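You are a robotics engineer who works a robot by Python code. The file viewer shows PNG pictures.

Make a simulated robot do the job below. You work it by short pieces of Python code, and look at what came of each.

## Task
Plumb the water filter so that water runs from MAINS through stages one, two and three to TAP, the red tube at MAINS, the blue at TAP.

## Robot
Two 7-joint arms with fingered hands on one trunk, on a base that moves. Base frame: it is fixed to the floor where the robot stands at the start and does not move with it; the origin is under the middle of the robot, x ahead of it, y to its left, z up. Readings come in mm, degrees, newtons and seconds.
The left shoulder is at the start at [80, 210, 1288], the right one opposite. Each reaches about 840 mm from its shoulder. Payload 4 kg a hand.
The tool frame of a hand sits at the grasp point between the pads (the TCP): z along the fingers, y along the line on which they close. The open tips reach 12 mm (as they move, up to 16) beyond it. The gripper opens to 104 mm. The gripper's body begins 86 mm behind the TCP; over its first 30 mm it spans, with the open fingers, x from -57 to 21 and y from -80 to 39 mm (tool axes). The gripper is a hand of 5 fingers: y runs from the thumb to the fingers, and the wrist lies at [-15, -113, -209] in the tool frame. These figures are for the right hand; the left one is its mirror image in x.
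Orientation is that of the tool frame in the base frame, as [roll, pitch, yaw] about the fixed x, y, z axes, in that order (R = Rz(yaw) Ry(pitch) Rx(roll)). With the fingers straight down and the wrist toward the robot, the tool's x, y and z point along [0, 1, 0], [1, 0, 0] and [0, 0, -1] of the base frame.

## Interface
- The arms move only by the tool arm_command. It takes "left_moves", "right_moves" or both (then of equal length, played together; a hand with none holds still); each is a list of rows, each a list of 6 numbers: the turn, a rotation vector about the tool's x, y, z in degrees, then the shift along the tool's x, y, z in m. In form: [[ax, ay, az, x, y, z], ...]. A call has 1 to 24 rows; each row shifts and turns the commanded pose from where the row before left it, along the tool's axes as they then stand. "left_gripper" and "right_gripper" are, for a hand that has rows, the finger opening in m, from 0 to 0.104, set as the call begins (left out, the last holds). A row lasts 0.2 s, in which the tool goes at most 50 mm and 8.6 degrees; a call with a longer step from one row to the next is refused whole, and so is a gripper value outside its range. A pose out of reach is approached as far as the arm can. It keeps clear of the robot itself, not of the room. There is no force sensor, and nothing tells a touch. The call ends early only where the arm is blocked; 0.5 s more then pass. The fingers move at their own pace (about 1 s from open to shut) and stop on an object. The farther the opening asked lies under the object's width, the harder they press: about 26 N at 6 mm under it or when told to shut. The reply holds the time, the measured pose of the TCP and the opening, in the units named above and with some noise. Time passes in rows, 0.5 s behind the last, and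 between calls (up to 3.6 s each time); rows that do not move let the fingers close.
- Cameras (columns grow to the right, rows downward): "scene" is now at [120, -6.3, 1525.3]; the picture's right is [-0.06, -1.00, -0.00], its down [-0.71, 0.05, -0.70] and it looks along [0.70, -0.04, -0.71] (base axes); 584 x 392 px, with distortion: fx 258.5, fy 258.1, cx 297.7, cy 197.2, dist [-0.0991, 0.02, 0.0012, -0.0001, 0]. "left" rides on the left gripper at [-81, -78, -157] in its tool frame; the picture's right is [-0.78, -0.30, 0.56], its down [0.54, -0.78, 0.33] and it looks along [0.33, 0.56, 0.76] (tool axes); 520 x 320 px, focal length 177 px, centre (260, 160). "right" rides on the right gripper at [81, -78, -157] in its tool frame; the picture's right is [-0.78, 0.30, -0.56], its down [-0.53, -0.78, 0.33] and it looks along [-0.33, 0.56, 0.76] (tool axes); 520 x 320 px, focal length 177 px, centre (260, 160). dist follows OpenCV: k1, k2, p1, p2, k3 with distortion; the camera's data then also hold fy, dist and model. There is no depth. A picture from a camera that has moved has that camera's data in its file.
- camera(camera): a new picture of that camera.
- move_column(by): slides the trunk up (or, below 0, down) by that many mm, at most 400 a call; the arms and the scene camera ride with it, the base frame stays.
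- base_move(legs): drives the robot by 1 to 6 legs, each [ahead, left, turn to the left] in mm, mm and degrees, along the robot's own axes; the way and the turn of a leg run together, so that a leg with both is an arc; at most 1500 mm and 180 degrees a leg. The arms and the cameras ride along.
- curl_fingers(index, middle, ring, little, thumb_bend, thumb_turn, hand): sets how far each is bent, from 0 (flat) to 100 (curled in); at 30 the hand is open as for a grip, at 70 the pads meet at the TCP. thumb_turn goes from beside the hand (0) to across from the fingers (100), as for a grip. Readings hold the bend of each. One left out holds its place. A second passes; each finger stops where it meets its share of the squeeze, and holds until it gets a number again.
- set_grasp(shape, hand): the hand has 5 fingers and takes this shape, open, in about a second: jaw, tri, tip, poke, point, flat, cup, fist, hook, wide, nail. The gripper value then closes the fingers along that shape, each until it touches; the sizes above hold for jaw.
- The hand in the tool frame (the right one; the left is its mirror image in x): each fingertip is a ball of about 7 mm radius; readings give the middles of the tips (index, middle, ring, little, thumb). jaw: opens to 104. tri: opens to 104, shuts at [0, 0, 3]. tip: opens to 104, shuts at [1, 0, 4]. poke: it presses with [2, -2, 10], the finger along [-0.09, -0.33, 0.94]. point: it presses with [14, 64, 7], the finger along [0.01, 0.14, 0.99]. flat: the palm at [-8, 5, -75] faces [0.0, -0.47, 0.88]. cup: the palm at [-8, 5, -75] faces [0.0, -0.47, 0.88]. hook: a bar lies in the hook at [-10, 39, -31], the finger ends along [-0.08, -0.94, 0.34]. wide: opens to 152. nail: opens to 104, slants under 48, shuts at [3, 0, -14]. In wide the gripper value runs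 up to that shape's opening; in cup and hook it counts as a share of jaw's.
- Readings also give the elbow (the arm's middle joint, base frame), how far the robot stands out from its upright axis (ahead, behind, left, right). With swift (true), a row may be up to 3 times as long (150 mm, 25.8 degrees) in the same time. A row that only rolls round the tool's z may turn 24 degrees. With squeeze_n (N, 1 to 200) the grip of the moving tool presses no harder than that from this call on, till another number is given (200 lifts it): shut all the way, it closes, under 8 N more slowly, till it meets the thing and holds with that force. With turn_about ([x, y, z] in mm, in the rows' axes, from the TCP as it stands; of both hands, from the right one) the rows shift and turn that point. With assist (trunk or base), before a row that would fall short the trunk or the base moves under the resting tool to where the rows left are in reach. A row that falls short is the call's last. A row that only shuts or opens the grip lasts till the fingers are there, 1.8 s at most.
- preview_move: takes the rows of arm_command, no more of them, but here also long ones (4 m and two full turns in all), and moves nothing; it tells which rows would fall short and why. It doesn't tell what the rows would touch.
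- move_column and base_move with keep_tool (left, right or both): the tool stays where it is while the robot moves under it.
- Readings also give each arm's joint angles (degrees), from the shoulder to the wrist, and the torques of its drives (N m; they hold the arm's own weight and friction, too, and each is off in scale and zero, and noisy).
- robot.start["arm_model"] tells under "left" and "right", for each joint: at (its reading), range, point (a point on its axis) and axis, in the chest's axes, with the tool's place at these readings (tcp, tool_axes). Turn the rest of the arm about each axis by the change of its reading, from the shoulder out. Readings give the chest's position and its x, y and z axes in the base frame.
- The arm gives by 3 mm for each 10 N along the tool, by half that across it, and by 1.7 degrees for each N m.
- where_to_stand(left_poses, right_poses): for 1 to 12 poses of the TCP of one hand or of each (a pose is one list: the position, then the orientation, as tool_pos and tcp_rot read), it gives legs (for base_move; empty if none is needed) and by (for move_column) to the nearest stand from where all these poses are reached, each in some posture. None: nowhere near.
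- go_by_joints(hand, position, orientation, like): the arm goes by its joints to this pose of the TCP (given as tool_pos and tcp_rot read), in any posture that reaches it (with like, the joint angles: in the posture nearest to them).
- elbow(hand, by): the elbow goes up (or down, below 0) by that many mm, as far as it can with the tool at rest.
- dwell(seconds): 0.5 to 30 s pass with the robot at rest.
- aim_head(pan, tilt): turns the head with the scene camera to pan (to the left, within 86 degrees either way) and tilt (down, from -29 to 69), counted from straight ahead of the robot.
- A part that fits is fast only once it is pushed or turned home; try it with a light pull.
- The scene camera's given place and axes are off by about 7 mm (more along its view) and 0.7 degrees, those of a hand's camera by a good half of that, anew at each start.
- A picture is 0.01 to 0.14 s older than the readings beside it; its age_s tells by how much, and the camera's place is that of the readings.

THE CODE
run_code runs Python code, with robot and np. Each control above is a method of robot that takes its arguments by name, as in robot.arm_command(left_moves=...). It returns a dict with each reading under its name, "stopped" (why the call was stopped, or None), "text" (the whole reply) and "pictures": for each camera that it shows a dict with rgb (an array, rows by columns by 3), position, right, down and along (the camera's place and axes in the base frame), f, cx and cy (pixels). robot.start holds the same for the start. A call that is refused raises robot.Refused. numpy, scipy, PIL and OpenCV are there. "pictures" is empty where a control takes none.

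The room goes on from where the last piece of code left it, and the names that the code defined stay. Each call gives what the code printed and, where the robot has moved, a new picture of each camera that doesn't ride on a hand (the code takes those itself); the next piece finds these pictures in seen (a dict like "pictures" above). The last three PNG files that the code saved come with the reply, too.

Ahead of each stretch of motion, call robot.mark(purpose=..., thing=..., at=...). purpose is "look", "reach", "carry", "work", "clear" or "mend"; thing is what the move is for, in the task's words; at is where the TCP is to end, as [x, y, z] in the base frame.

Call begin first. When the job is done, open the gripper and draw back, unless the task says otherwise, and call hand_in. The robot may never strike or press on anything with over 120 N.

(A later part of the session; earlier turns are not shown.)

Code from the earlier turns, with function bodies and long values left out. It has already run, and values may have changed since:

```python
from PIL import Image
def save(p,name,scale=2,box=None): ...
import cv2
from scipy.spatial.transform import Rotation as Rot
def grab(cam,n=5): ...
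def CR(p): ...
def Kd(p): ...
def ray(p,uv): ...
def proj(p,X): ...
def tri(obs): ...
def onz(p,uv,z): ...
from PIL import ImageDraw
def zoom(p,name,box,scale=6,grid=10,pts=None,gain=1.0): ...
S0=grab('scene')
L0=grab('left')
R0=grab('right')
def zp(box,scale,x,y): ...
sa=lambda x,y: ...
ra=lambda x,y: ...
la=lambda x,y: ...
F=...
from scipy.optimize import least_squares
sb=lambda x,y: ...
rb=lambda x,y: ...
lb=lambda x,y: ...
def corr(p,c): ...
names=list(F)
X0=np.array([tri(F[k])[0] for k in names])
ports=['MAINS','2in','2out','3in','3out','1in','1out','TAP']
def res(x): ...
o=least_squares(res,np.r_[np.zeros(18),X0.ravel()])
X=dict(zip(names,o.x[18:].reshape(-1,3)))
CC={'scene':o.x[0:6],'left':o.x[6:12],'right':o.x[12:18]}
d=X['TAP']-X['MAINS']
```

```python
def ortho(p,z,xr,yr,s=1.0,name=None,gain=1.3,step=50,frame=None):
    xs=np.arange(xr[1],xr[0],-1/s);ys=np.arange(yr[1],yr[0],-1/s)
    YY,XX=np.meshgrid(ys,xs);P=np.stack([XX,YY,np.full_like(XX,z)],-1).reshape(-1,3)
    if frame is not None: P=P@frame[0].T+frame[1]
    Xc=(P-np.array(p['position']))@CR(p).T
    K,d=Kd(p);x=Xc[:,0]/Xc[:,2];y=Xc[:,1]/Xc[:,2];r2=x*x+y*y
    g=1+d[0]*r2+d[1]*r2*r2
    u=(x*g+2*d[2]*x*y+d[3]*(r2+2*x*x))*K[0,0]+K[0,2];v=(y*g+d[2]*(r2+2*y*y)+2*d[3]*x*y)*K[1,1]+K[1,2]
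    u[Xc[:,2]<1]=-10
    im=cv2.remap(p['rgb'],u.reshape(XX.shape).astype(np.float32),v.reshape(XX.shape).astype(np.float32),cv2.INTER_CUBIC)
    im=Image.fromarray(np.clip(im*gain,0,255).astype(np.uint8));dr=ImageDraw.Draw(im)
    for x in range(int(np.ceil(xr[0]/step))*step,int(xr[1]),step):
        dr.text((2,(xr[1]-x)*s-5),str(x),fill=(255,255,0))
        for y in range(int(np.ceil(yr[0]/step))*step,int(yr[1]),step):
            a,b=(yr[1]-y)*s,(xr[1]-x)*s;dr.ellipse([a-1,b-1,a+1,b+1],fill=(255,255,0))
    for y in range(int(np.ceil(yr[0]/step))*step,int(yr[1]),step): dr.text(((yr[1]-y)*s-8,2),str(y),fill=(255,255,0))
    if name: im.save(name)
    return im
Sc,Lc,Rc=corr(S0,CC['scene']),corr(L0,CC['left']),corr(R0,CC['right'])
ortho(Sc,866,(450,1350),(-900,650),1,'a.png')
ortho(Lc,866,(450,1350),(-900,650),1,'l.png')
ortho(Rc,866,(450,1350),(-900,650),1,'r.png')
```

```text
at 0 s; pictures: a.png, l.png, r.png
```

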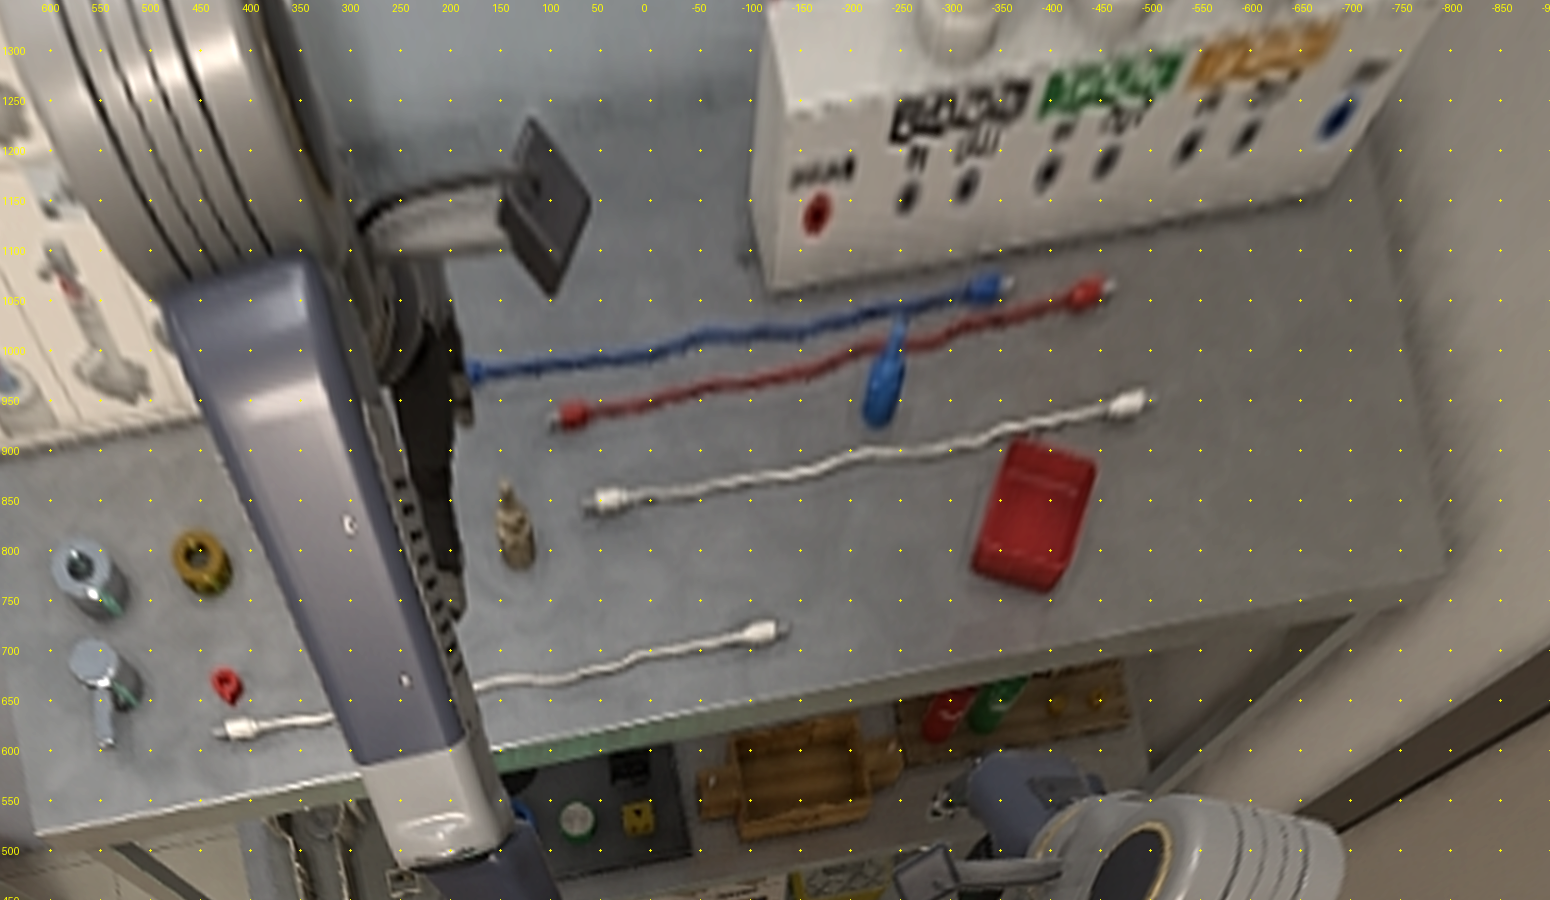

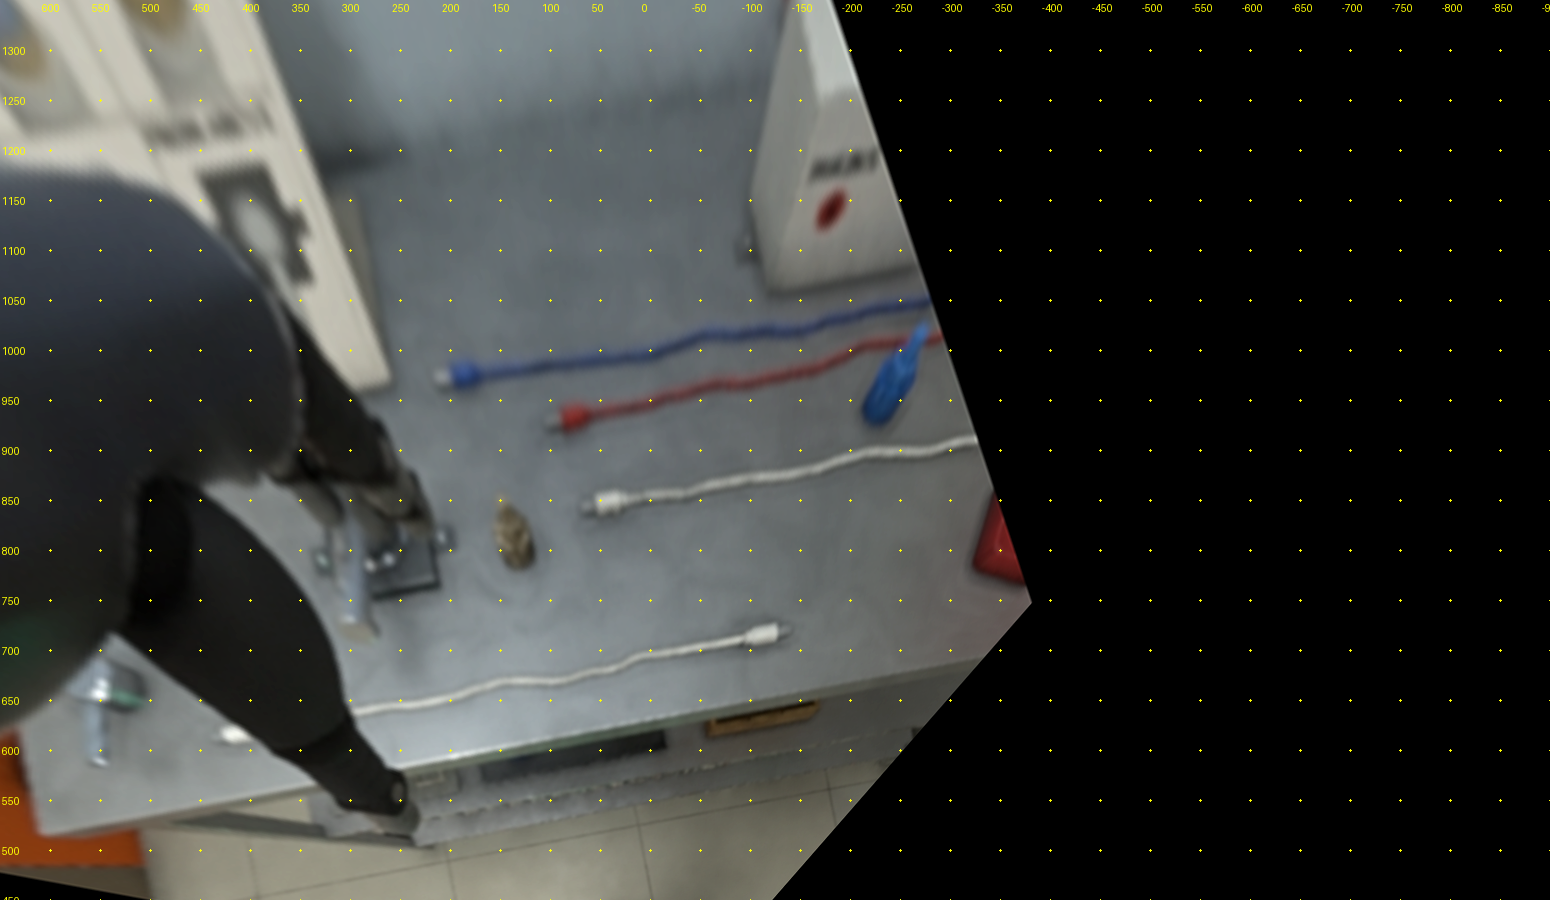

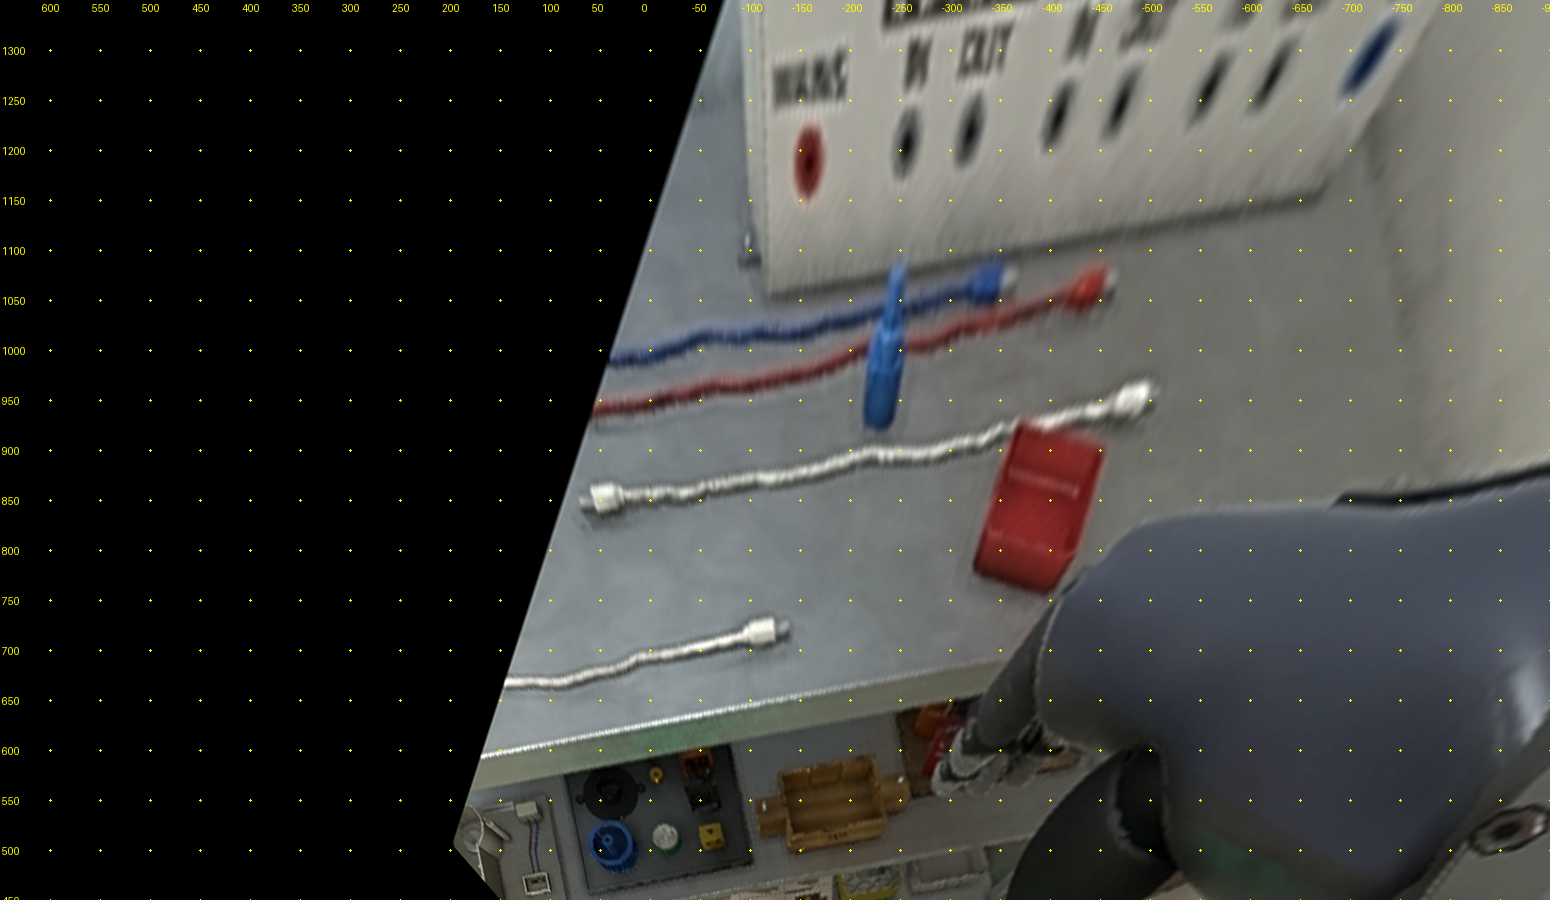

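```python
zoom(S0,'a.png',(280,0,584,392),3.5,grid=20,gain=1.4)
zoom(R0,'r.png',(0,0,520,320),3,grid=20,gain=1.5)
zoom(L0,'l.png',(0,0,520,320),3,grid=20,gain=1.5)
```

```text
at 0 s; pictures: a.png, r.png, l.png
```

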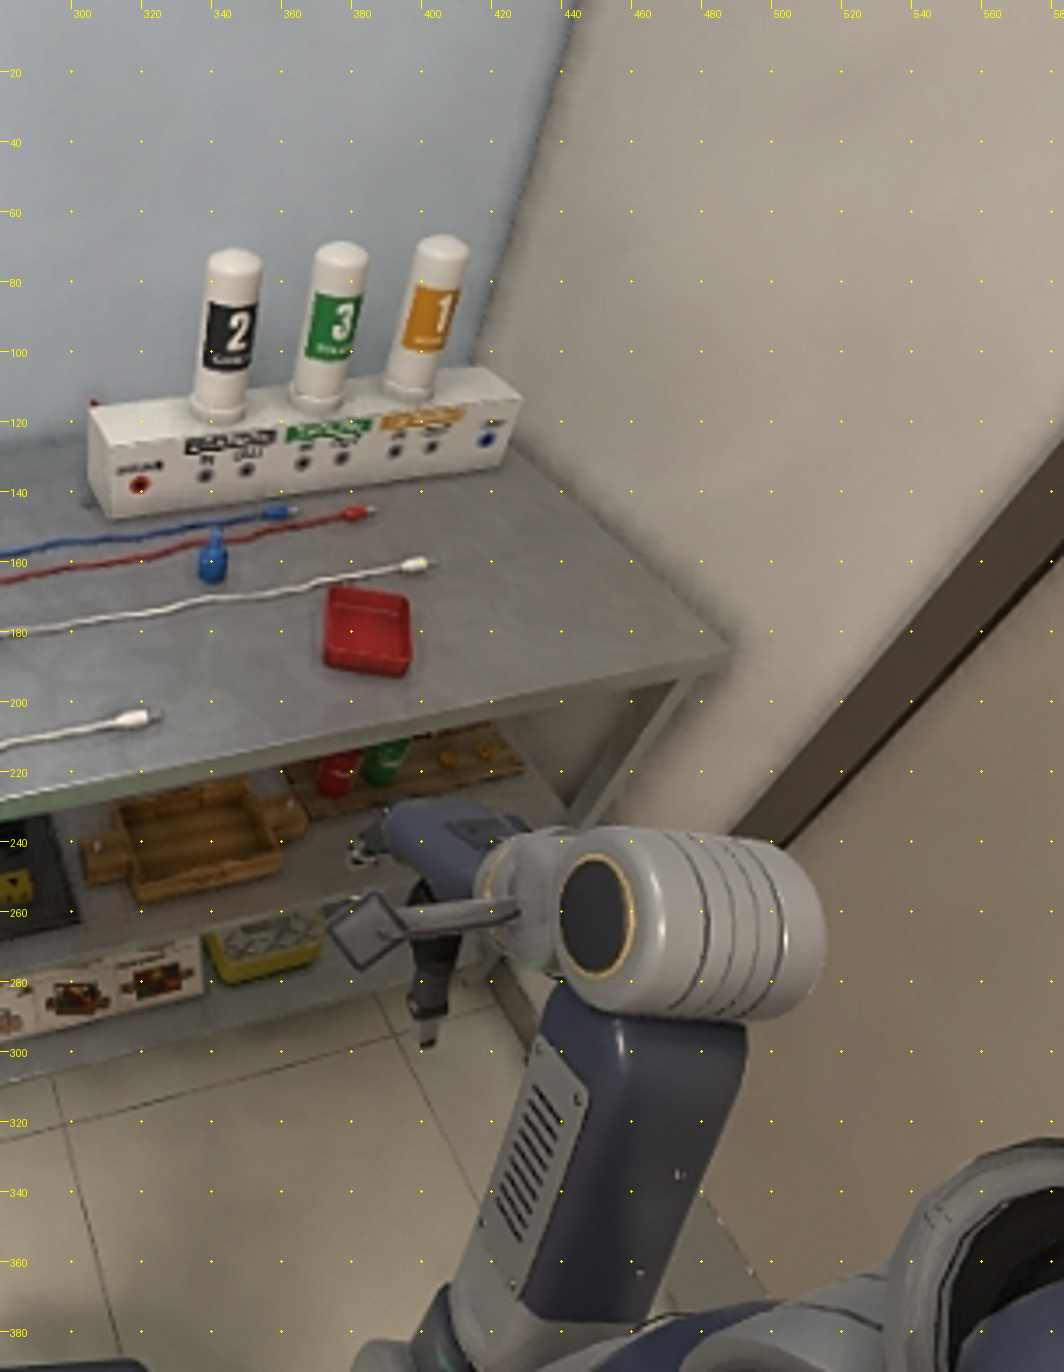

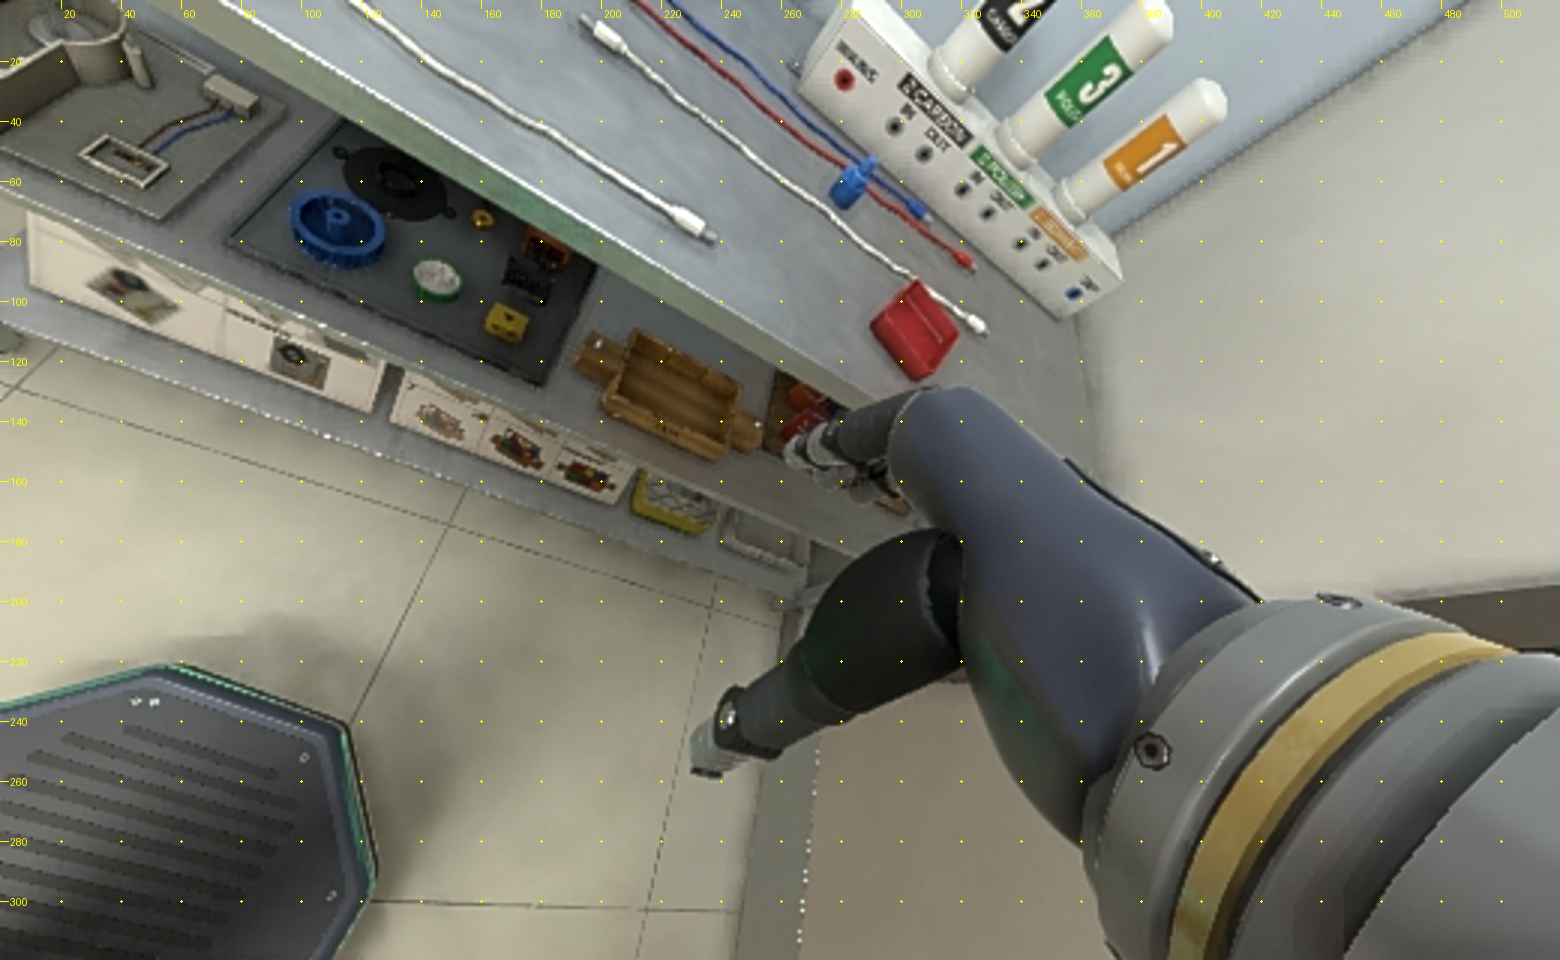

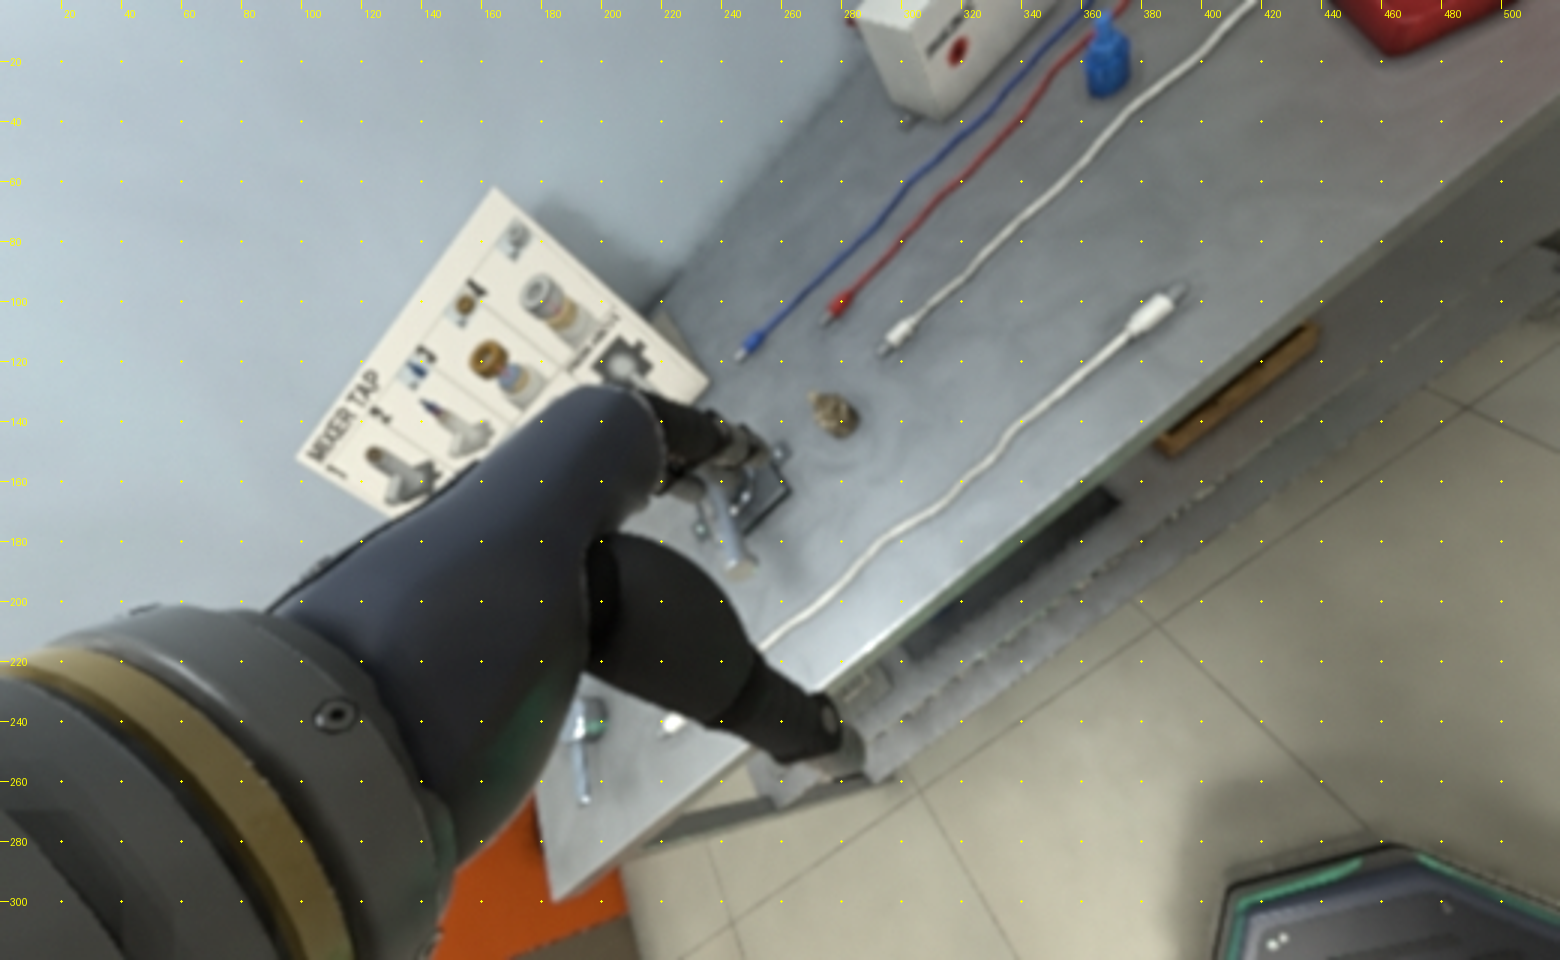

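```python
PSI=10.3
TR=Rot.from_euler('z',PSI,degrees=True).as_matrix();TO=np.array([1065.1,-156.2,0])
toT=lambda X:(np.array(X,float)-TO)@TR
toB=lambda X:np.array(X,float)@TR.T+TO
s3=lambda x,y:zp((280,0),3.5,x,y); h3=lambda x,y:zp((0,0),3,x,y)
print('base dots',tri([(Rc,h3(146,702)),(Lc,h3(1278,941))]))
for z in(200,300):
    print(z,[onz(Rc,h3(*q),z)[:2] for q in[(0,703),(167,662),(350,722),(378,880),(330,958)]],[onz(Lc,h3(*q),z)[:2] for q in[(1213,958),(1226,885),(1395,843),(1560,900)]])
print('tray corner on shelf',[toT(tri([(Sc,s3(*a)),(Rc,h3(*b))])[0]) for a,b in[((140,900),(603,418)),((282,873),(722,460)),((78,922),(543,385)),((222,983),(636,510))]])
print('wall base',[toT(onz(Sc,s3(*q),0)) for q in[(487,975),(528,1060),(666,1310)]],[toT(onz(Rc,h3(*q),0)) for q in[(780,640),(735,955)]])
print('cart tops',[toT(tri([(Sc,s3(*a)),(Rc,h3(*b))])[0]) for a,b in[((444,243),(1213,98)),((342,250),(1160,15))]])
print('box back corners',toT(onz(Sc,sa(1155,135),970)),toT(onz(Sc,sa(140,238),970)))
print('blue cart top',toT(tri([(Sc,sa(465,545)),(Rc,ra(372,478)),(Lc,la(1008,32))])[0]))
print('collar front',toT(onz(Sc,sa(470,281),970)),toT(onz(Sc,sa(722,252),970)),toT(onz(Sc,sa(957,227),970)))
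print('table edge',[toT(onz(Sc,s3(*q),863)) for q in[(0,790),(730,652)]],toT(onz(Lc,h3(553,900),863)))
print('tap',toT(onz(Lc,h3(742,570),960)),toT(onz(Lc,h3(790,490),870)))
for k in X: print(k,toT(X[k]))
print('robot',toT([0,0,0]))
# plug profile
ortho(Rc,871,(690,735),(-150,-70),14,'r.png',step=10)
ortho(Lc,871,(690,735),(-150,-70),14,'l.png',step=10)
ortho(Sc,871,(690,735),(-150,-70),14,'a.png',step=10)
```

```text
base dots (array([218.63,  82.83, 248.39]), [array([ 0.6, -0.2]), array([-0. ,  0.4])])
200 [array([172.75, 197.43]), array([258.03, 108.87]), array([ 264.83, -103.27]), array([ 115.62, -244.96]), array([  34.99, -243.85])] [array([205.16, 166.12]), array([272.01, 101.47]), array([269.44, -96.3 ]), array([ 190.05, -189.47])]
300 [array([184.25, 163.7 ]), array([261.03,  83.98]), array([ 267.14, -107.01]), array([ 132.82, -234.56]), array([  60.23, -233.56])] [array([230.7, 154. ]), array([291.37,  95.34]), array([289.03, -84.13]), array([ 216.99, -168.67])]
tray corner on shelf [array([-272.79,   54.51,  396.61]), array([-369.23,  -93.16,  572.74]), array([-323.41,  159.03,  480.22]), array([-180.88, -174.81, -140.66])]
wall base [array([-354.57, -614.11,    0.  ]), array([-517.82, -599.19,   -0.  ]), array([-916.57, -592.77,    0.  ])] [array([-436.19, -605.64,    0.  ]), array([-1076.  ,  -612.53,     0.  ])]
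cart tops [array([  58.3 , -385.33, 1159.45]), array([  52.04, -247.62, 1161.11])]
box back corners [  92.7  -527.08  970.  ] [ 99.34  38.87 970.  ]
blue cart top [-128.83  -51.02  923.87]
collar front [  21.38 -103.14  970.  ] [  20.92 -234.58  970.  ] [  19.84 -363.88  970.  ]
table edge [array([-386.69,  252.16,  863.  ]), array([-397.12, -577.59,  863.  ])] [-401.16  855.92  863.  ]
tap [-324.28  454.96  960.  ] [-231.05  413.8   870.  ]
MAINS [  0.    -0.03 912.41]
2in [ -0.33 -85.16 912.37]
2out [   0.22 -140.74  912.37]
3in [  -0.28 -217.58  912.38]
3out [  -0.7  -272.43  912.37]
1in [  -0.11 -350.59  912.39]
1out [  -0.15 -405.22  912.36]
TAP [   0.76 -490.58  912.37]
boxBL [  6.58  37.   863.27]
boxBR [   6.24 -533.48  863.21]
boxTR [   8.97 -530.67  969.9 ]
boxTL [ -0.42  37.24 969.64]
blueR [ -42.74 -170.58  871.55]
redR [ -65.54 -268.07  871.58]
w1R [-179.44 -291.87  871.6 ]
w2R [-339.25  107.05  871.64]
w2Rtip [-339.06   79.65  871.57]
w1L [-182.62  234.7   871.63]
w1Ltip [-183.03  260.29  871.57]
redL [-93.53 253.25 871.59]
brasstop [-210.51  331.57  924.83]
screw [ 48.49  53.02 865.13]
robot [-1020.01   344.13     0.  ]
at 0 s; pictures: r.png, l.png, a.png
```

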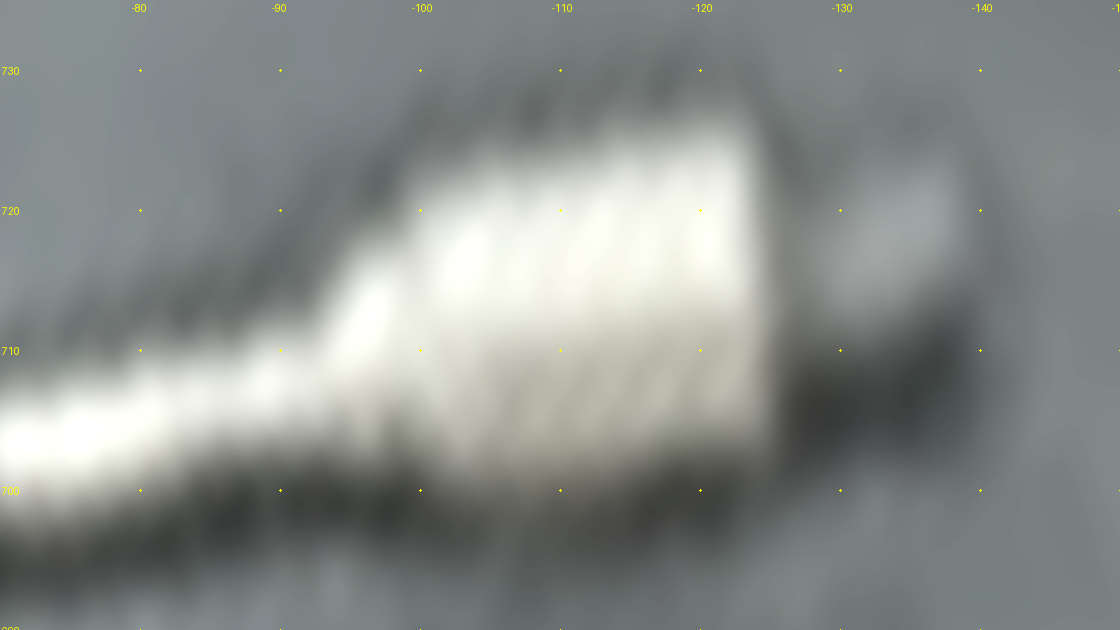

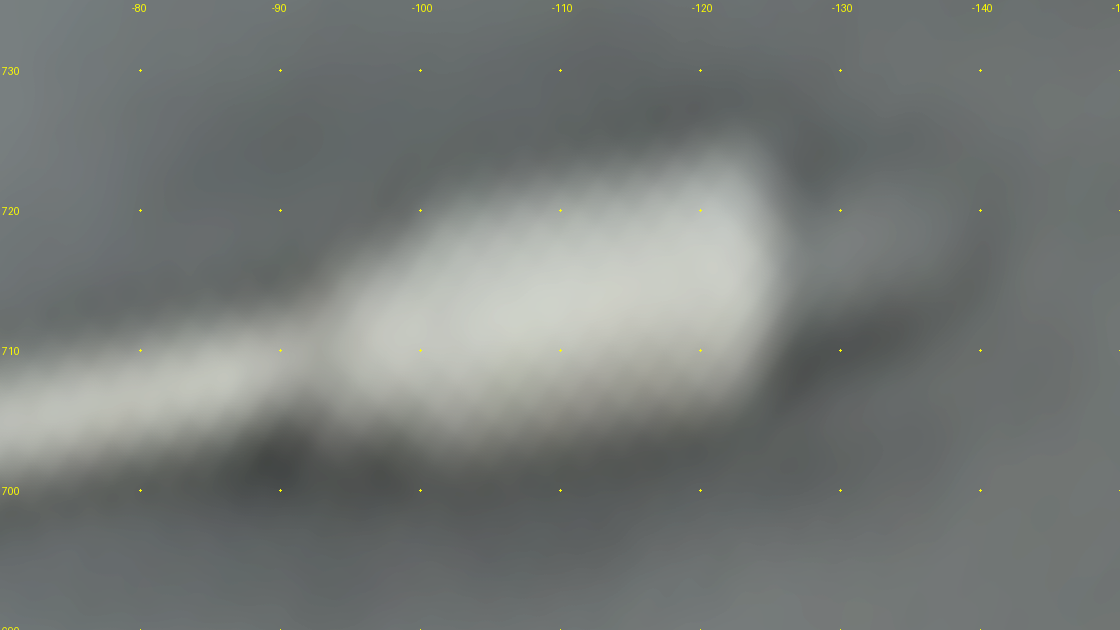

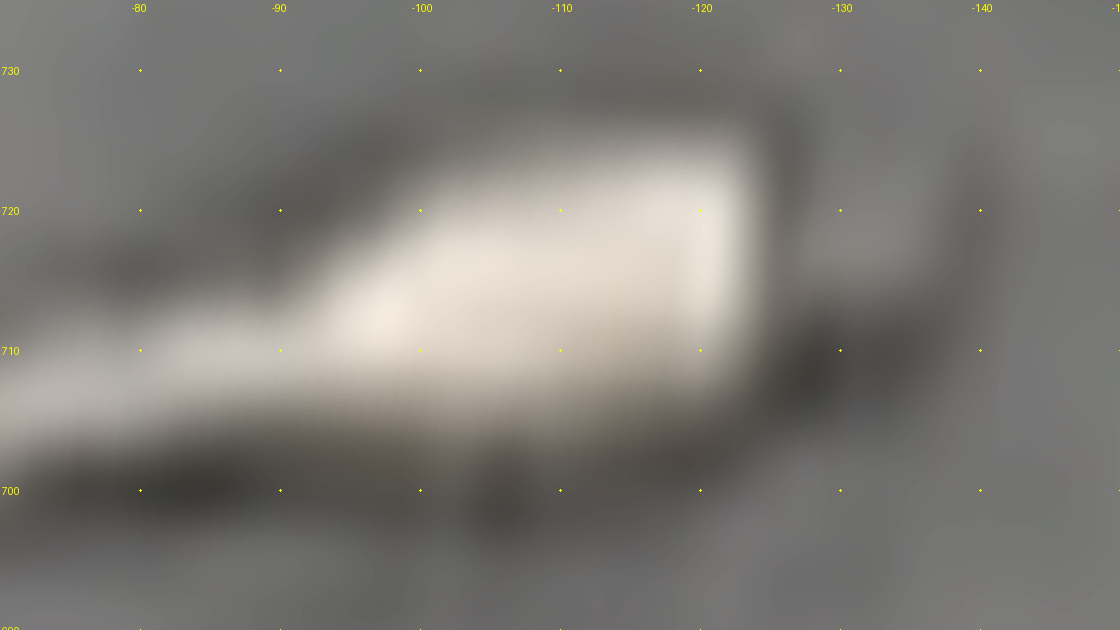

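```python
AM=robot.start['arm_model']
def fk(h,q,full=False):
    m=AM[h];R=np.eye(3);t=np.zeros(3);pts=[]
    for i in range(7):
        a=np.array(m['axis'][i]);a=a/np.linalg.norm(a);p=np.array(m['point'][i])
        pts.append(R@p+t)
        Ri=Rot.from_rotvec(a*np.radians(q[i]-m['at'][i])).as_matrix()
        t=t+R@(p-Ri@p);R=R@Ri
    P=R@np.array(m['tcp'])+t;Rt=R@np.array(m['tool_axes']).T
    return (P,Rt,np.array(pts)) if full else (P,Rt)
def grip(h,yaw,a=30,roll=0,pitch=0):
    # plug direction yaw in the table frame; roll>0 leans the hand toward its finger side
    Rp=Rot.from_euler('ZYX',[yaw,-pitch,roll*(1 if h=='right' else -1)],degrees=True).as_matrix()
    p,n=Rp[:,0],Rp[:,2];c,s=np.cos(np.radians(a)),np.sin(np.radians(a))
    x=(p*c+n*s)*(1 if h=='right' else -1);z=p*s-n*c
    return np.array([x,np.cross(z,x),z]).T
def ik(h,P,R,q0,w=0.02):
    lo,hi=np.array(AM[h]['range']).T
    def r(q):
        p,Rt=fk(h,q);return np.r_[p-P,np.degrees(Rot.from_matrix(R.T@Rt).as_rotvec())*3,w*(q-q0)]
    o=least_squares(r,np.clip(q0,lo+4,hi-4),bounds=(lo+3,hi-3),max_nfev=60)
    return o.x,np.linalg.norm(o.fun[:6])
def chk(h,PT,RT,stand,q0=None):
    u,v,hd,z=stand;Rc_=Rot.from_euler('z',hd,degrees=True).as_matrix();c=np.array([u,v,z])
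    q0=np.array(q0 if q0 is not None else [0,50,0,80,0,-80,0.])
    q,e=ik(h,Rc_.T@(np.array(PT)-c),Rc_.T@RT,q0)
    pts=fk(h,q,True)[2]@Rc_.T+c
    return q,e,pts
for h in('left','right'):
    P,R,pts=fk(h,AM[h]['at'],True);print(np.linalg.norm(pts[3]-pts[1]),np.linalg.norm(pts[5]-pts[3]),R.T@(pts[5]-P))
def rep(lst,stand):
    print('stand',stand)
    for nm,h,P,yaw,roll in lst:
        q,e,pts=chk(h,P,grip(h,yaw,30,roll),stand)
        print(nm,h,'err %.1f'%e,np.round(q),'elb',np.round(pts[3]),'wr',np.round(pts[5]),'d %.0f'%np.linalg.norm(pts[5]-pts[1]))
LA=[('redR','left',(-66,-268,872),-90,0),('w1R','left',(-180,-292,872),-90,0),('blueR','left',(-43,-171,872),-90,0),('w2R','left',(-339,107,872),-90,0),
('1in','left',(-12,-350,912),0,30),('1out','left',(-12,-405,912),0,30),('3out','left',(-12,-272,912),0,30),('3in','left',(-12,-218,912),0,30),('TAP','left',(-12,-490,912),0,40)]
RA=[('blueL','right',(-40,200,872),90,0),('redL','right',(-90,120,872),90,0),('w1L','right',(-183,90,872),90,0),('w2L','right',(-330,250,872),90,0),
('TAP','right',(-12,-490,912),0,0),('MAINS','right',(-12,0,912),0,20),('2in','right',(-12,-85,912),0,20),('2out','right',(-12,-140,912),0,20)]
rep(LA+RA,(-705,-220,-10,1220))
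rep(LA+RA,(-705,-20,10,1220))
```

```text
300.70786487885545 300.68210788139686 [  14.97 -113.39 -209.3 ]
300.7188221578423 300.6309032684431 [ -15.08 -113.55 -209.16]
stand (-705, -220, -10, 1220)
redR left err 0.0 [-11.  33.   7.  71.  12. -60.  22.] elb [-458.  -81.  957.] wr [-179. -150. 1046.] d 465
w1R left err 0.0 [-14.  15.  -3.  95.   6. -64.  37.] elb [-539.  -49.  925.] wr [-293. -174. 1046.] d 377
blueR left err 0.0 [ -1.  34.  12.  69.  20. -64.   7.] elb [-445.  -58.  960.] wr [-156.  -53. 1046.] d 471
w2R left err 0.0 [  37.    8.   37.  104.   44. -111.  -37.] elb [-564.  -25.  921.] wr [-452.  225. 1046.] d 336
1in left err 0.1 [-26.  68.   0.  23. -23. -78. 145.] elb [-372. -186. 1092.] wr [-130. -361. 1119.] d 580
1out left err 10.4 [-30.  77. -10.   5. -15. -70. 153.] elb [-368. -207. 1136.] wr [-141. -404. 1117.] d 598
3out left err 0.1 [-23.  57.  10.  45. -28. -84. 132.] elb [-392. -160. 1040.] wr [-130. -283. 1119.] d 539
3in left err 0.0 [-20.  52.  14.  54. -29. -86. 124.] elb [-400. -143. 1021.] wr [-130. -229. 1119.] d 516
TAP left err 33.0 [-33.  77.  -7.   5. -11. -58. 157.] elb [-379. -219. 1132.] wr [-162. -426. 1108.] d 598
blueL right err 136.7 [-55.  70. -10.   5. -23. -17.  84.] elb [-469. -248. 1098.] wr [-267.  -33. 1038.] d 598
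redL right err 55.8 [-53.  70. -10.   5. -12. -22.  72.] elb [-464. -254. 1097.] wr [-256.  -46. 1036.] d 598
w1L right err 0.0 [-57.  61.  -4.  23. -14. -40.  68.] elb [-493. -255. 1057.] wr [-296.  -28. 1046.] d 580
w2L right err 32.4 [-77.  70. -19.   5. -22. -36. 103.] elb [-552. -189. 1100.] wr [-451.   88. 1040.] d 598
TAP right err 0.0 [-14.  57.  -7.  37. -36. -76. 113.] elb [-423. -424. 1043.] wr [-130. -377. 1086.] d 556
MAINS right err 87.8 [-50.  76. -16.   5. -16. -57. 152.] elb [-441. -261. 1129.] wr [-219.  -61. 1100.] d 598
2in right err 52.1 [-45.  76. -15.   5. -17. -63. 148.] elb [-427. -279. 1131.] wr [-189.  -98. 1105.] d 598
2out right err 31.8 [-42.  77. -14.   5. -17. -66. 145.] elb [-418. -293. 1133.] wr [-168. -127. 1108.] d 598
stand (-705, -20, 10, 1220)
redR left err 22.3 [-46.  70.  -2.   5.  -4. -25.  52.] elb [-443.   40. 1099.] wr [-205. -136. 1041.] d 598
w1R left err 0.0 [-54.  53.  -3.  37. -10. -45.  61.] elb [-501.   42. 1025.] wr [-293. -174. 1046.] d 557
blueR left err 0.1 [-37.  68.   6.   9.   5. -32.  30.] elb [-424.   76. 1092.] wr [-156.  -53. 1046.] d 595
w2R left err 0.0 [ -1.  -8.  -3. 118.  29. -73.   4.] elb [-726.  192.  926.] wr [-452.  225. 1046.] d 277
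1in left err 129.6 [-54.  75. -11.   5. -14. -45. 157.] elb [-456.    7. 1125.] wr [-245. -205. 1093.] d 598
1out left err 160.3 [-56.  75. -15.   5. -10. -42. 159.] elb [-463.    1. 1124.] wr [-262. -221. 1090.] d 598
3out left err 90.0 [-50.  76. -12.   5. -13. -51. 154.] elb [-443.   21. 1127.] wr [-220. -178. 1098.] d 598
3in left err 65.5 [-47.  76. -11.   5. -13. -55. 151.] elb [-434.   32. 1130.] wr [-200. -155. 1102.] d 598
TAP left err 200.9 [-59.  74.  15.   5. -32. -34. 161.] elb [-484.  -18. 1121.] wr [-281. -236. 1085.] d 598
blueL right err 0.0 [-26.  53.   5.  37.  -3. -44.  42.] elb [-407.  -78. 1026.] wr [-153.   82. 1046.] d 557
redL right err 0.0 [-21.  35.   4.  67.   3. -56.  37.] elb [-460. -131.  963.] wr [-203.    2. 1046.] d 478
w1L right err 0.0 [-19.  18.  -4.  91.   2. -63.  43.] elb [-528. -179.  929.] wr [-296.  -28. 1046.] d 391
w2L right err 0.0 [-45.  23. -16.  85. -21. -70.  83.] elb [-529. -135.  937.] wr [-443.  132. 1046.] d 415
TAP right err 0.0 [ 22.  47.  14.  57. -36. -63.  79.] elb [-390. -252. 1002.] wr [-130. -377. 1086.] d 509
MAINS right err 0.0 [-23.  57.  10.  44. -37. -87. 129.] elb [-393.  -79. 1040.] wr [-130.   47. 1114.] d 542
2in right err 0.0 [-15.  49.   9.  58. -33. -88. 118.] elb [-400. -118. 1010.] wr [-130.  -38. 1114.] d 506
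2out right err 0.0 [-11.  46.  12.  63. -32. -87. 111.] elb [-404. -135.  999.] wr [-130.  -93. 1114.] d 490
at 0 s; pictures: none, as the robot has not moved
```

```python
import time
from scipy.spatial.transform import Slerp
from scipy.interpolate import CubicSpline, PchipInterpolator
ST=dict(robot.start)
def upd(r):
    global ST
    ST={**ST,**{k:v for k,v in r.items() if k!='pictures'}};return r
def poseB(h,r=None):
    r=r or ST
    return np.array(r[h+'_tool_pos'],float),Rot.from_euler('xyz',r[h+'_tcp_rot'],degrees=True).as_matrix()
def poseT(h,r=None):
    P,R=poseB(h,r);return toT(P),TR.T@R
def dense(P0,R0,wps,vmax=40,wmax=7.5,n=None,ease=True):
    Ps=[np.array(P0,float)]+[np.array(w[0],float) for w in wps];Rs=[R0]+[w[1] for w in wps]
    c=[0]
    for i in range(1,len(Ps)):
        sp=wps[i-1][2] if len(wps[i-1])>2 else vmax
        c.append(c[-1]+max(np.linalg.norm(Ps[i]-Ps[i-1])/sp,np.degrees(Rot.from_matrix(Rs[i-1].T@Rs[i]).magnitude())/wmax,1e-3))
    c=np.array(c);f=PchipInterpolator(c,np.array(Ps));sl=Slerp(c,Rot.from_matrix(np.array(Rs)))
    N=n or max(1,int(np.ceil(c[-1]*(1.15 if ease and c[-1]>3 else 1))))
    t=np.linspace(0,1,N+1)
    if ease and N>3: t=0.75*t+0.25*(0.5-0.5*np.cos(np.pi*t))
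    t=np.clip(t*c[-1],0,c[-1]);return f(t),sl(t).as_matrix()
def torows(Ps,Rs):
    return [list(map(float,np.r_[np.degrees(Rot.from_matrix(Rs[i].T@Rs[i+1]).as_rotvec()),Rs[i].T@(Ps[i+1]-Ps[i])/1000])) for i in range(len(Ps)-1)]
def rows(h,wps,**k):
    return torows(*dense(*poseT(h),wps,**k))
def show(h):
    P,R=poseT(h);print(h,'T',P,'open',ST[h+'_opening'],'q',ST[h+'_joint angles'],'elb',np.round(toT(ST[h+'_elbow'])),'stopped',ST.get('stopped'))
A=(-700,-245,-14,1288)
rep(LA[:8],(-700,-245,-14,1288));rep(LA[:8],(-700,-245,-14,1250))
rep([('3out','left',(-12,-272,912),0,10),('1out','left',(-12,-405,912),0,35),('1in','left',(-12,-350,912),0,20)],(-700,-245,-14,1250))
rw=rows('right',[(poseT('right')[0]+[40,60,0],Rot.from_euler('z',20,degrees=True).as_matrix()@poseT('right')[1])])
r=robot.preview_move(right_moves=rw);print(r)
```

```text
stand (-700, -245, -14, 1288)
redR left err 0.0 [ -5.  25.   9.  69.  17. -52.  14.] elb [-473.  -97. 1008.] wr [-179. -150. 1046.] d 472
w1R left err 0.0 [ -6.   5.  -2.  92.  10. -52.  30.] elb [-566.  -62.  988.] wr [-293. -174. 1046.] d 388
blueR left err 0.0 [  6.  28.  14.  65.  26. -58.  -4.] elb [-454.  -82. 1013.] wr [-156.  -53. 1046.] d 483
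w2R left err 0.0 [  45.    8.   41.   91.   41. -106.  -52.] elb [-543.  -57.  989.] wr [-452.  225. 1046.] d 393
1in left err 0.0 [-22.  56.   5.  33. -26. -75. 143.] elb [-383. -200. 1104.] wr [-130. -361. 1119.] d 563
1out left err 0.1 [-24.  69.  -7.  10. -18. -68. 154.] elb [-359. -226. 1161.] wr [-130. -416. 1119.] d 595
3out left err 0.0 [-18.  46.  13.  50. -28. -78. 130.] elb [-404. -172. 1067.] wr [-130. -283. 1119.] d 526
3in left err 0.0 [-15.  42.  16.  58. -27. -79. 122.] elb [-414. -156. 1053.] wr [-130. -229. 1119.] d 505
stand (-700, -245, -14, 1250)
redR left err 0.0 [ -5.  26.   9.  74.  16. -58.  17.] elb [-466.  -99.  972.] wr [-179. -150. 1046.] d 454
w1R left err 0.0 [ -7.   7.  -2.  97.   9. -59.  31.] elb [-557.  -65.  950.] wr [-293. -174. 1046.] d 366
blueR left err 0.0 [  6.  29.  14.  71.  23. -64.   0.] elb [-448.  -83.  978.] wr [-156.  -53. 1046.] d 465
w2R left err 0.0 [  45.   11.   41.   96.   41. -112.  -47.] elb [-532.  -50.  953.] wr [-452.  225. 1046.] d 371
1in left err 0.0 [-23.  57.   7.  39. -27. -81. 140.] elb [-382. -205. 1071.] wr [-130. -361. 1119.] d 553
1out left err 0.1 [-24.  67.  -2.  19. -22. -75. 150.] elb [-363. -227. 1117.] wr [-130. -416. 1119.] d 585
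3out left err 0.0 [-19.  48.  13.  55. -29. -84. 128.] elb [-399. -179. 1037.] wr [-130. -283. 1119.] d 515
3in left err 0.0 [-16.  44.  17.  62. -28. -84. 120.] elb [-406. -162. 1023.] wr [-130. -229. 1119.] d 494
stand (-700, -245, -14, 1250)
3out left err 0.0 [-19.  55.  -3.  39. -36. -89. 136.] elb [-376. -185. 1063.] wr [-130. -354. 1103.] d 553
1out left err 0.1 [-24.  63.   5.  27. -23. -75. 147.] elb [-372. -222. 1098.] wr [-130. -398. 1119.] d 574
1in left err 0.0 [-23.  63.  -3.  27. -28. -83. 144.] elb [-366. -213. 1096.] wr [-130. -397. 1114.] d 575
{'stopped': None, 'text': 'every row is in reach\nright fingertips at the last pose, as now bent (base frame): [[445.0, -130.0, 1041.0], [452.0, -146.0, 1040.0], [458.0, -162.0, 1044.0], [461.0, -177.0, 1063.0], [337.0, -176.0, 1042.0]]', 'every row is in reach': '', 'right fingertips at the last pose, as now bent (base frame)': [[445.0, -130.0, 1041.0], [452.0, -146.0, 1040.0], [458.0, -162.0, 1044.0], [461.0, -177.0, 1063.0], [337.0, -176.0, 1042.0]], 'pictures': {}}
at 0 s; pictures: scene
```

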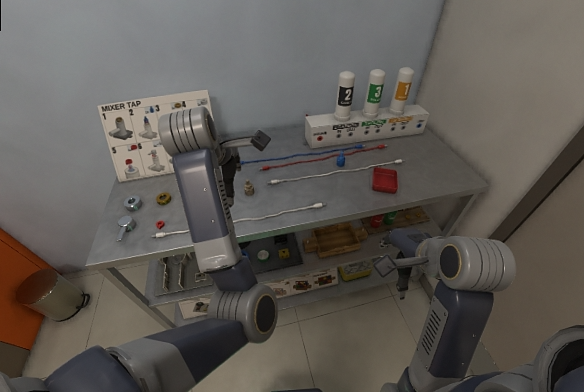

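```python
r=robot.preview_move(right_moves=[[0,0,40,0,0.1,0]]);print(r['text'])
P,R=poseB('right');R2=R@Rot.from_euler('z',40,degrees=True).as_matrix()
print('expected thumb',P+R@[0,100,0]+R2@ST['right_fingertips'][4])
# nominal hand-camera mounts
MT={}
for h,p in(('left',L0),('right',R0)):
    P,R=poseB(h);MT[h]=(R.T@(np.array(p['position'])-P),CR(p)@R);print(h,MT[h])
def vcam(h,PT,RT):
    P,R=toB(PT),TR@RT;A_=MT[h][1]@R.T
    return dict(position=P+R@MT[h][0],right=A_[0],down=A_[1],along=A_[2],f=177.3,cx=260.,cy=160.)
PV={'MAINS':0,'2in':-85.1,'2out':-140.6,'3in':-217.6,'3out':-272.5,'1in':-350.5,'1out':-405.3,'TAP':-490.6}
D0=np.array([[0,1,0],[1,0,0],[0,0,-1.]]).T
def dflt(yaw,tilt,side=0): return Rot.from_euler('ZYX',[yaw,-tilt,side],degrees=True).as_matrix()@D0
for P,R in[((-290,-470,975),dflt(0,15)),((-290,-470,975),dflt(-10,20)),((-280,-470,960),dflt(5,25))]:
    c=vcam('right',P,R);print(toT(c['position']),[np.round(proj(c,toB((0,PV[k],912)))) for k in('3in','3out','1in','1out')])
    q,e,pts=chk('right',P,R,(-700,-245,-14,1250),AM['right']['at']);print(np.round(q),e,np.round(pts[3]),np.round(pts[5]))
```

```text
every row is in reach
right fingertips at the last pose, as now bent (base frame): [[512.0, -255.0, 1041.0], [502.0, -269.0, 1040.0], [491.0, -282.0, 1044.0], [480.0, -292.0, 1063.0], [419.0, -184.0, 1042.0]]
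expected thumb [ 420.18 -185.99 1041.87]
left (array([ -81.3 ,  -78.27, -155.66]), array([[-0.78, -0.29,  0.56],
       [ 0.53, -0.78,  0.33],
       [ 0.34,  0.56,  0.76]]))
right (array([  81.67,  -76.97, -156.62]), array([[-0.78,  0.3 , -0.56],
       [-0.54, -0.78,  0.33],
       [-0.33,  0.56,  0.76]]))
[-404.89 -388.33 1106.36] [array([163.,  31.]), array([188.,  51.]), array([220.,  77.]), array([239.,  93.])]
[-21.   3.  12. 124.   4. -76.  -4.] 0.01050750946939264 [-679. -464.  950.] [-454. -485. 1148.]
[-399.8  -367.7  1095.85] [array([117.,  26.]), array([151.,  48.]), array([190.,  74.]), array([214.,  90.])]
[-24.  -2.   7. 126. -12. -68.  13.] 0.01858159940832935 [-707. -471.  951.] [-468. -454. 1133.]
[-422.55 -400.49 1069.42] [array([169.,  56.]), array([191.,  74.]), array([220.,  98.]), array([238., 113.])]
[-18.  -7.  12. 122.  15. -55. -14.] 0.01905767394934653 [-729. -466.  954.] [-469. -502. 1102.]
at 0 s; pictures: scene
```

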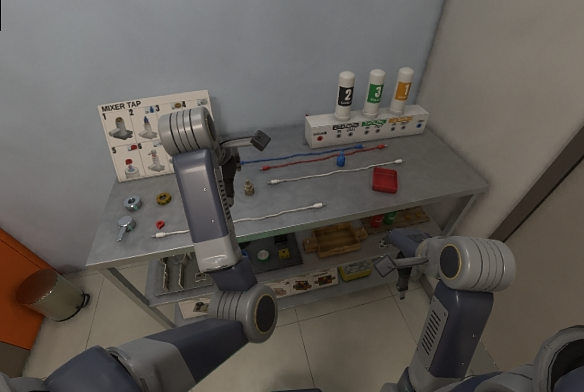

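```python
def legto(u,v,hd):
    x,y,th=ST['robot x, y, heading'];c=np.array(ST['chest position']);ax=np.array(ST['chest axes'])
    th=np.degrees(np.arctan2(ax[0][1],ax[0][0])) if ax.shape==(3,3) else th
    return c,th
Rz=lambda a:Rot.from_euler('z',a,degrees=True).as_matrix()
SA=np.array([-700,-245,0.]);HA=-14
Pobs,Robs=np.array([-255,-465,965.]),dflt(0,25)
# same pose relative to the robot as it now stands
Prel=Rz(HA).T@(Pobs-SA)+[0,0,38];Rrel=Rz(HA).T@Robs
Pnow,Rnow=toT(Prel),TR.T@Rrel
rw=rows('right',[(Pnow,Rnow)]);print(len(rw),Prel,robot.preview_move(right_moves=rw)['text'])
robot.mark(purpose='reach',thing='water filter and tubes',at=[float(x) for x in Prel])
upd(robot.arm_command(right_moves=rw));show('right')
r=upd(robot.set_grasp(shape='tip',hand='left'));print(r['text'])
print(robot.camera(camera='left')['text'])
L1=grab('left');zoom(L1,'l.png',(0,0,520,320),2.5,grid=0,gain=1.4)
```

```text
5 [ 485.   -105.81 1003.  ] every row is in reach
right fingertips at the last pose, as now bent (base frame): [[535.0, -86.0, 1025.0], [540.0, -102.0, 1025.0], [543.0, -119.0, 1028.0], [537.0, -136.0, 1045.0], [433.0, -117.0, 977.0]]
right T [-562.46  155.48 1003.9 ] open 103.8 q [-22.0, -2.3, 10.0, 120.1, 2.1, -55.7, -1.7] elb [-1013.   119.   990.] stopped None
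t: 3.0
left_tool_pos: [557.4, 117.3, 1125.7]
left_tcp_rot: [-179.9, -0.1, 90.0]
left_opening: 103.2
left_shape: tip
left_bend: [31.0, 90.0, 92.0, 92.0, 30.0, 97.0]
left_fingertips: [[-1.7, 58.4, 2.8], [9.1, -2.7, -43.0], [25.1, -7.8, -50.3], [37.3, -8.7, -55.9], [-0.2, -58.9, 2.4]]
left_joint angles: [-33.3, 53.9, 29.2, 95.8, -28.2, -103.4, -10.0]
left_joint torques: [0.35, 15.58, -2.37, 4.7, 0.05, 0.58, 0.01]
left_elbow: [264.8, 74.5, 1097.3]
right_tool_pos: [483.9, -103.7, 1004.1]
right_tcp_rot: [155.0, -0.2, 103.9]
right_opening: 103.8
right_shape: jaw
right_bend: [30.0, 30.0, 30.0, 30.0, 30.0, 97.0]
right_fingertips: [[5.2, 58.2, 2.5], [-11.4, 59.0, 4.5], [-27.7, 59.5, -0.1], [-42.6, 57.1, -19.2], [0.0, -58.5, 2.1]]
right_joint angles: [-22.0, -2.3, 10.0, 120.1, 2.1, -55.7, -1.7]
right_joint torques: [0.06, 4.11, 0.17, 5.23, 0.08, 1.28, 0.02]
right_elbow: [47.4, -219.7, 989.8]
trunk travel left (down, up): [-663.0, 177.0]
robot x, y, heading: [3.0, 1.2, -0.0]
stands out: [624.0, 270.0, 299.0, 295.0]
chest position: [1.6, -0.2, 1288.4]
chest axes: [[1.0, 0.0, -0.0022], [0.0, 1.0, 0.0003], [0.0022, -0.0003, 1.0]]
head pan, tilt: [-3.7, 45.4]
taken
at 3 s; pictures: scene, l.png
```

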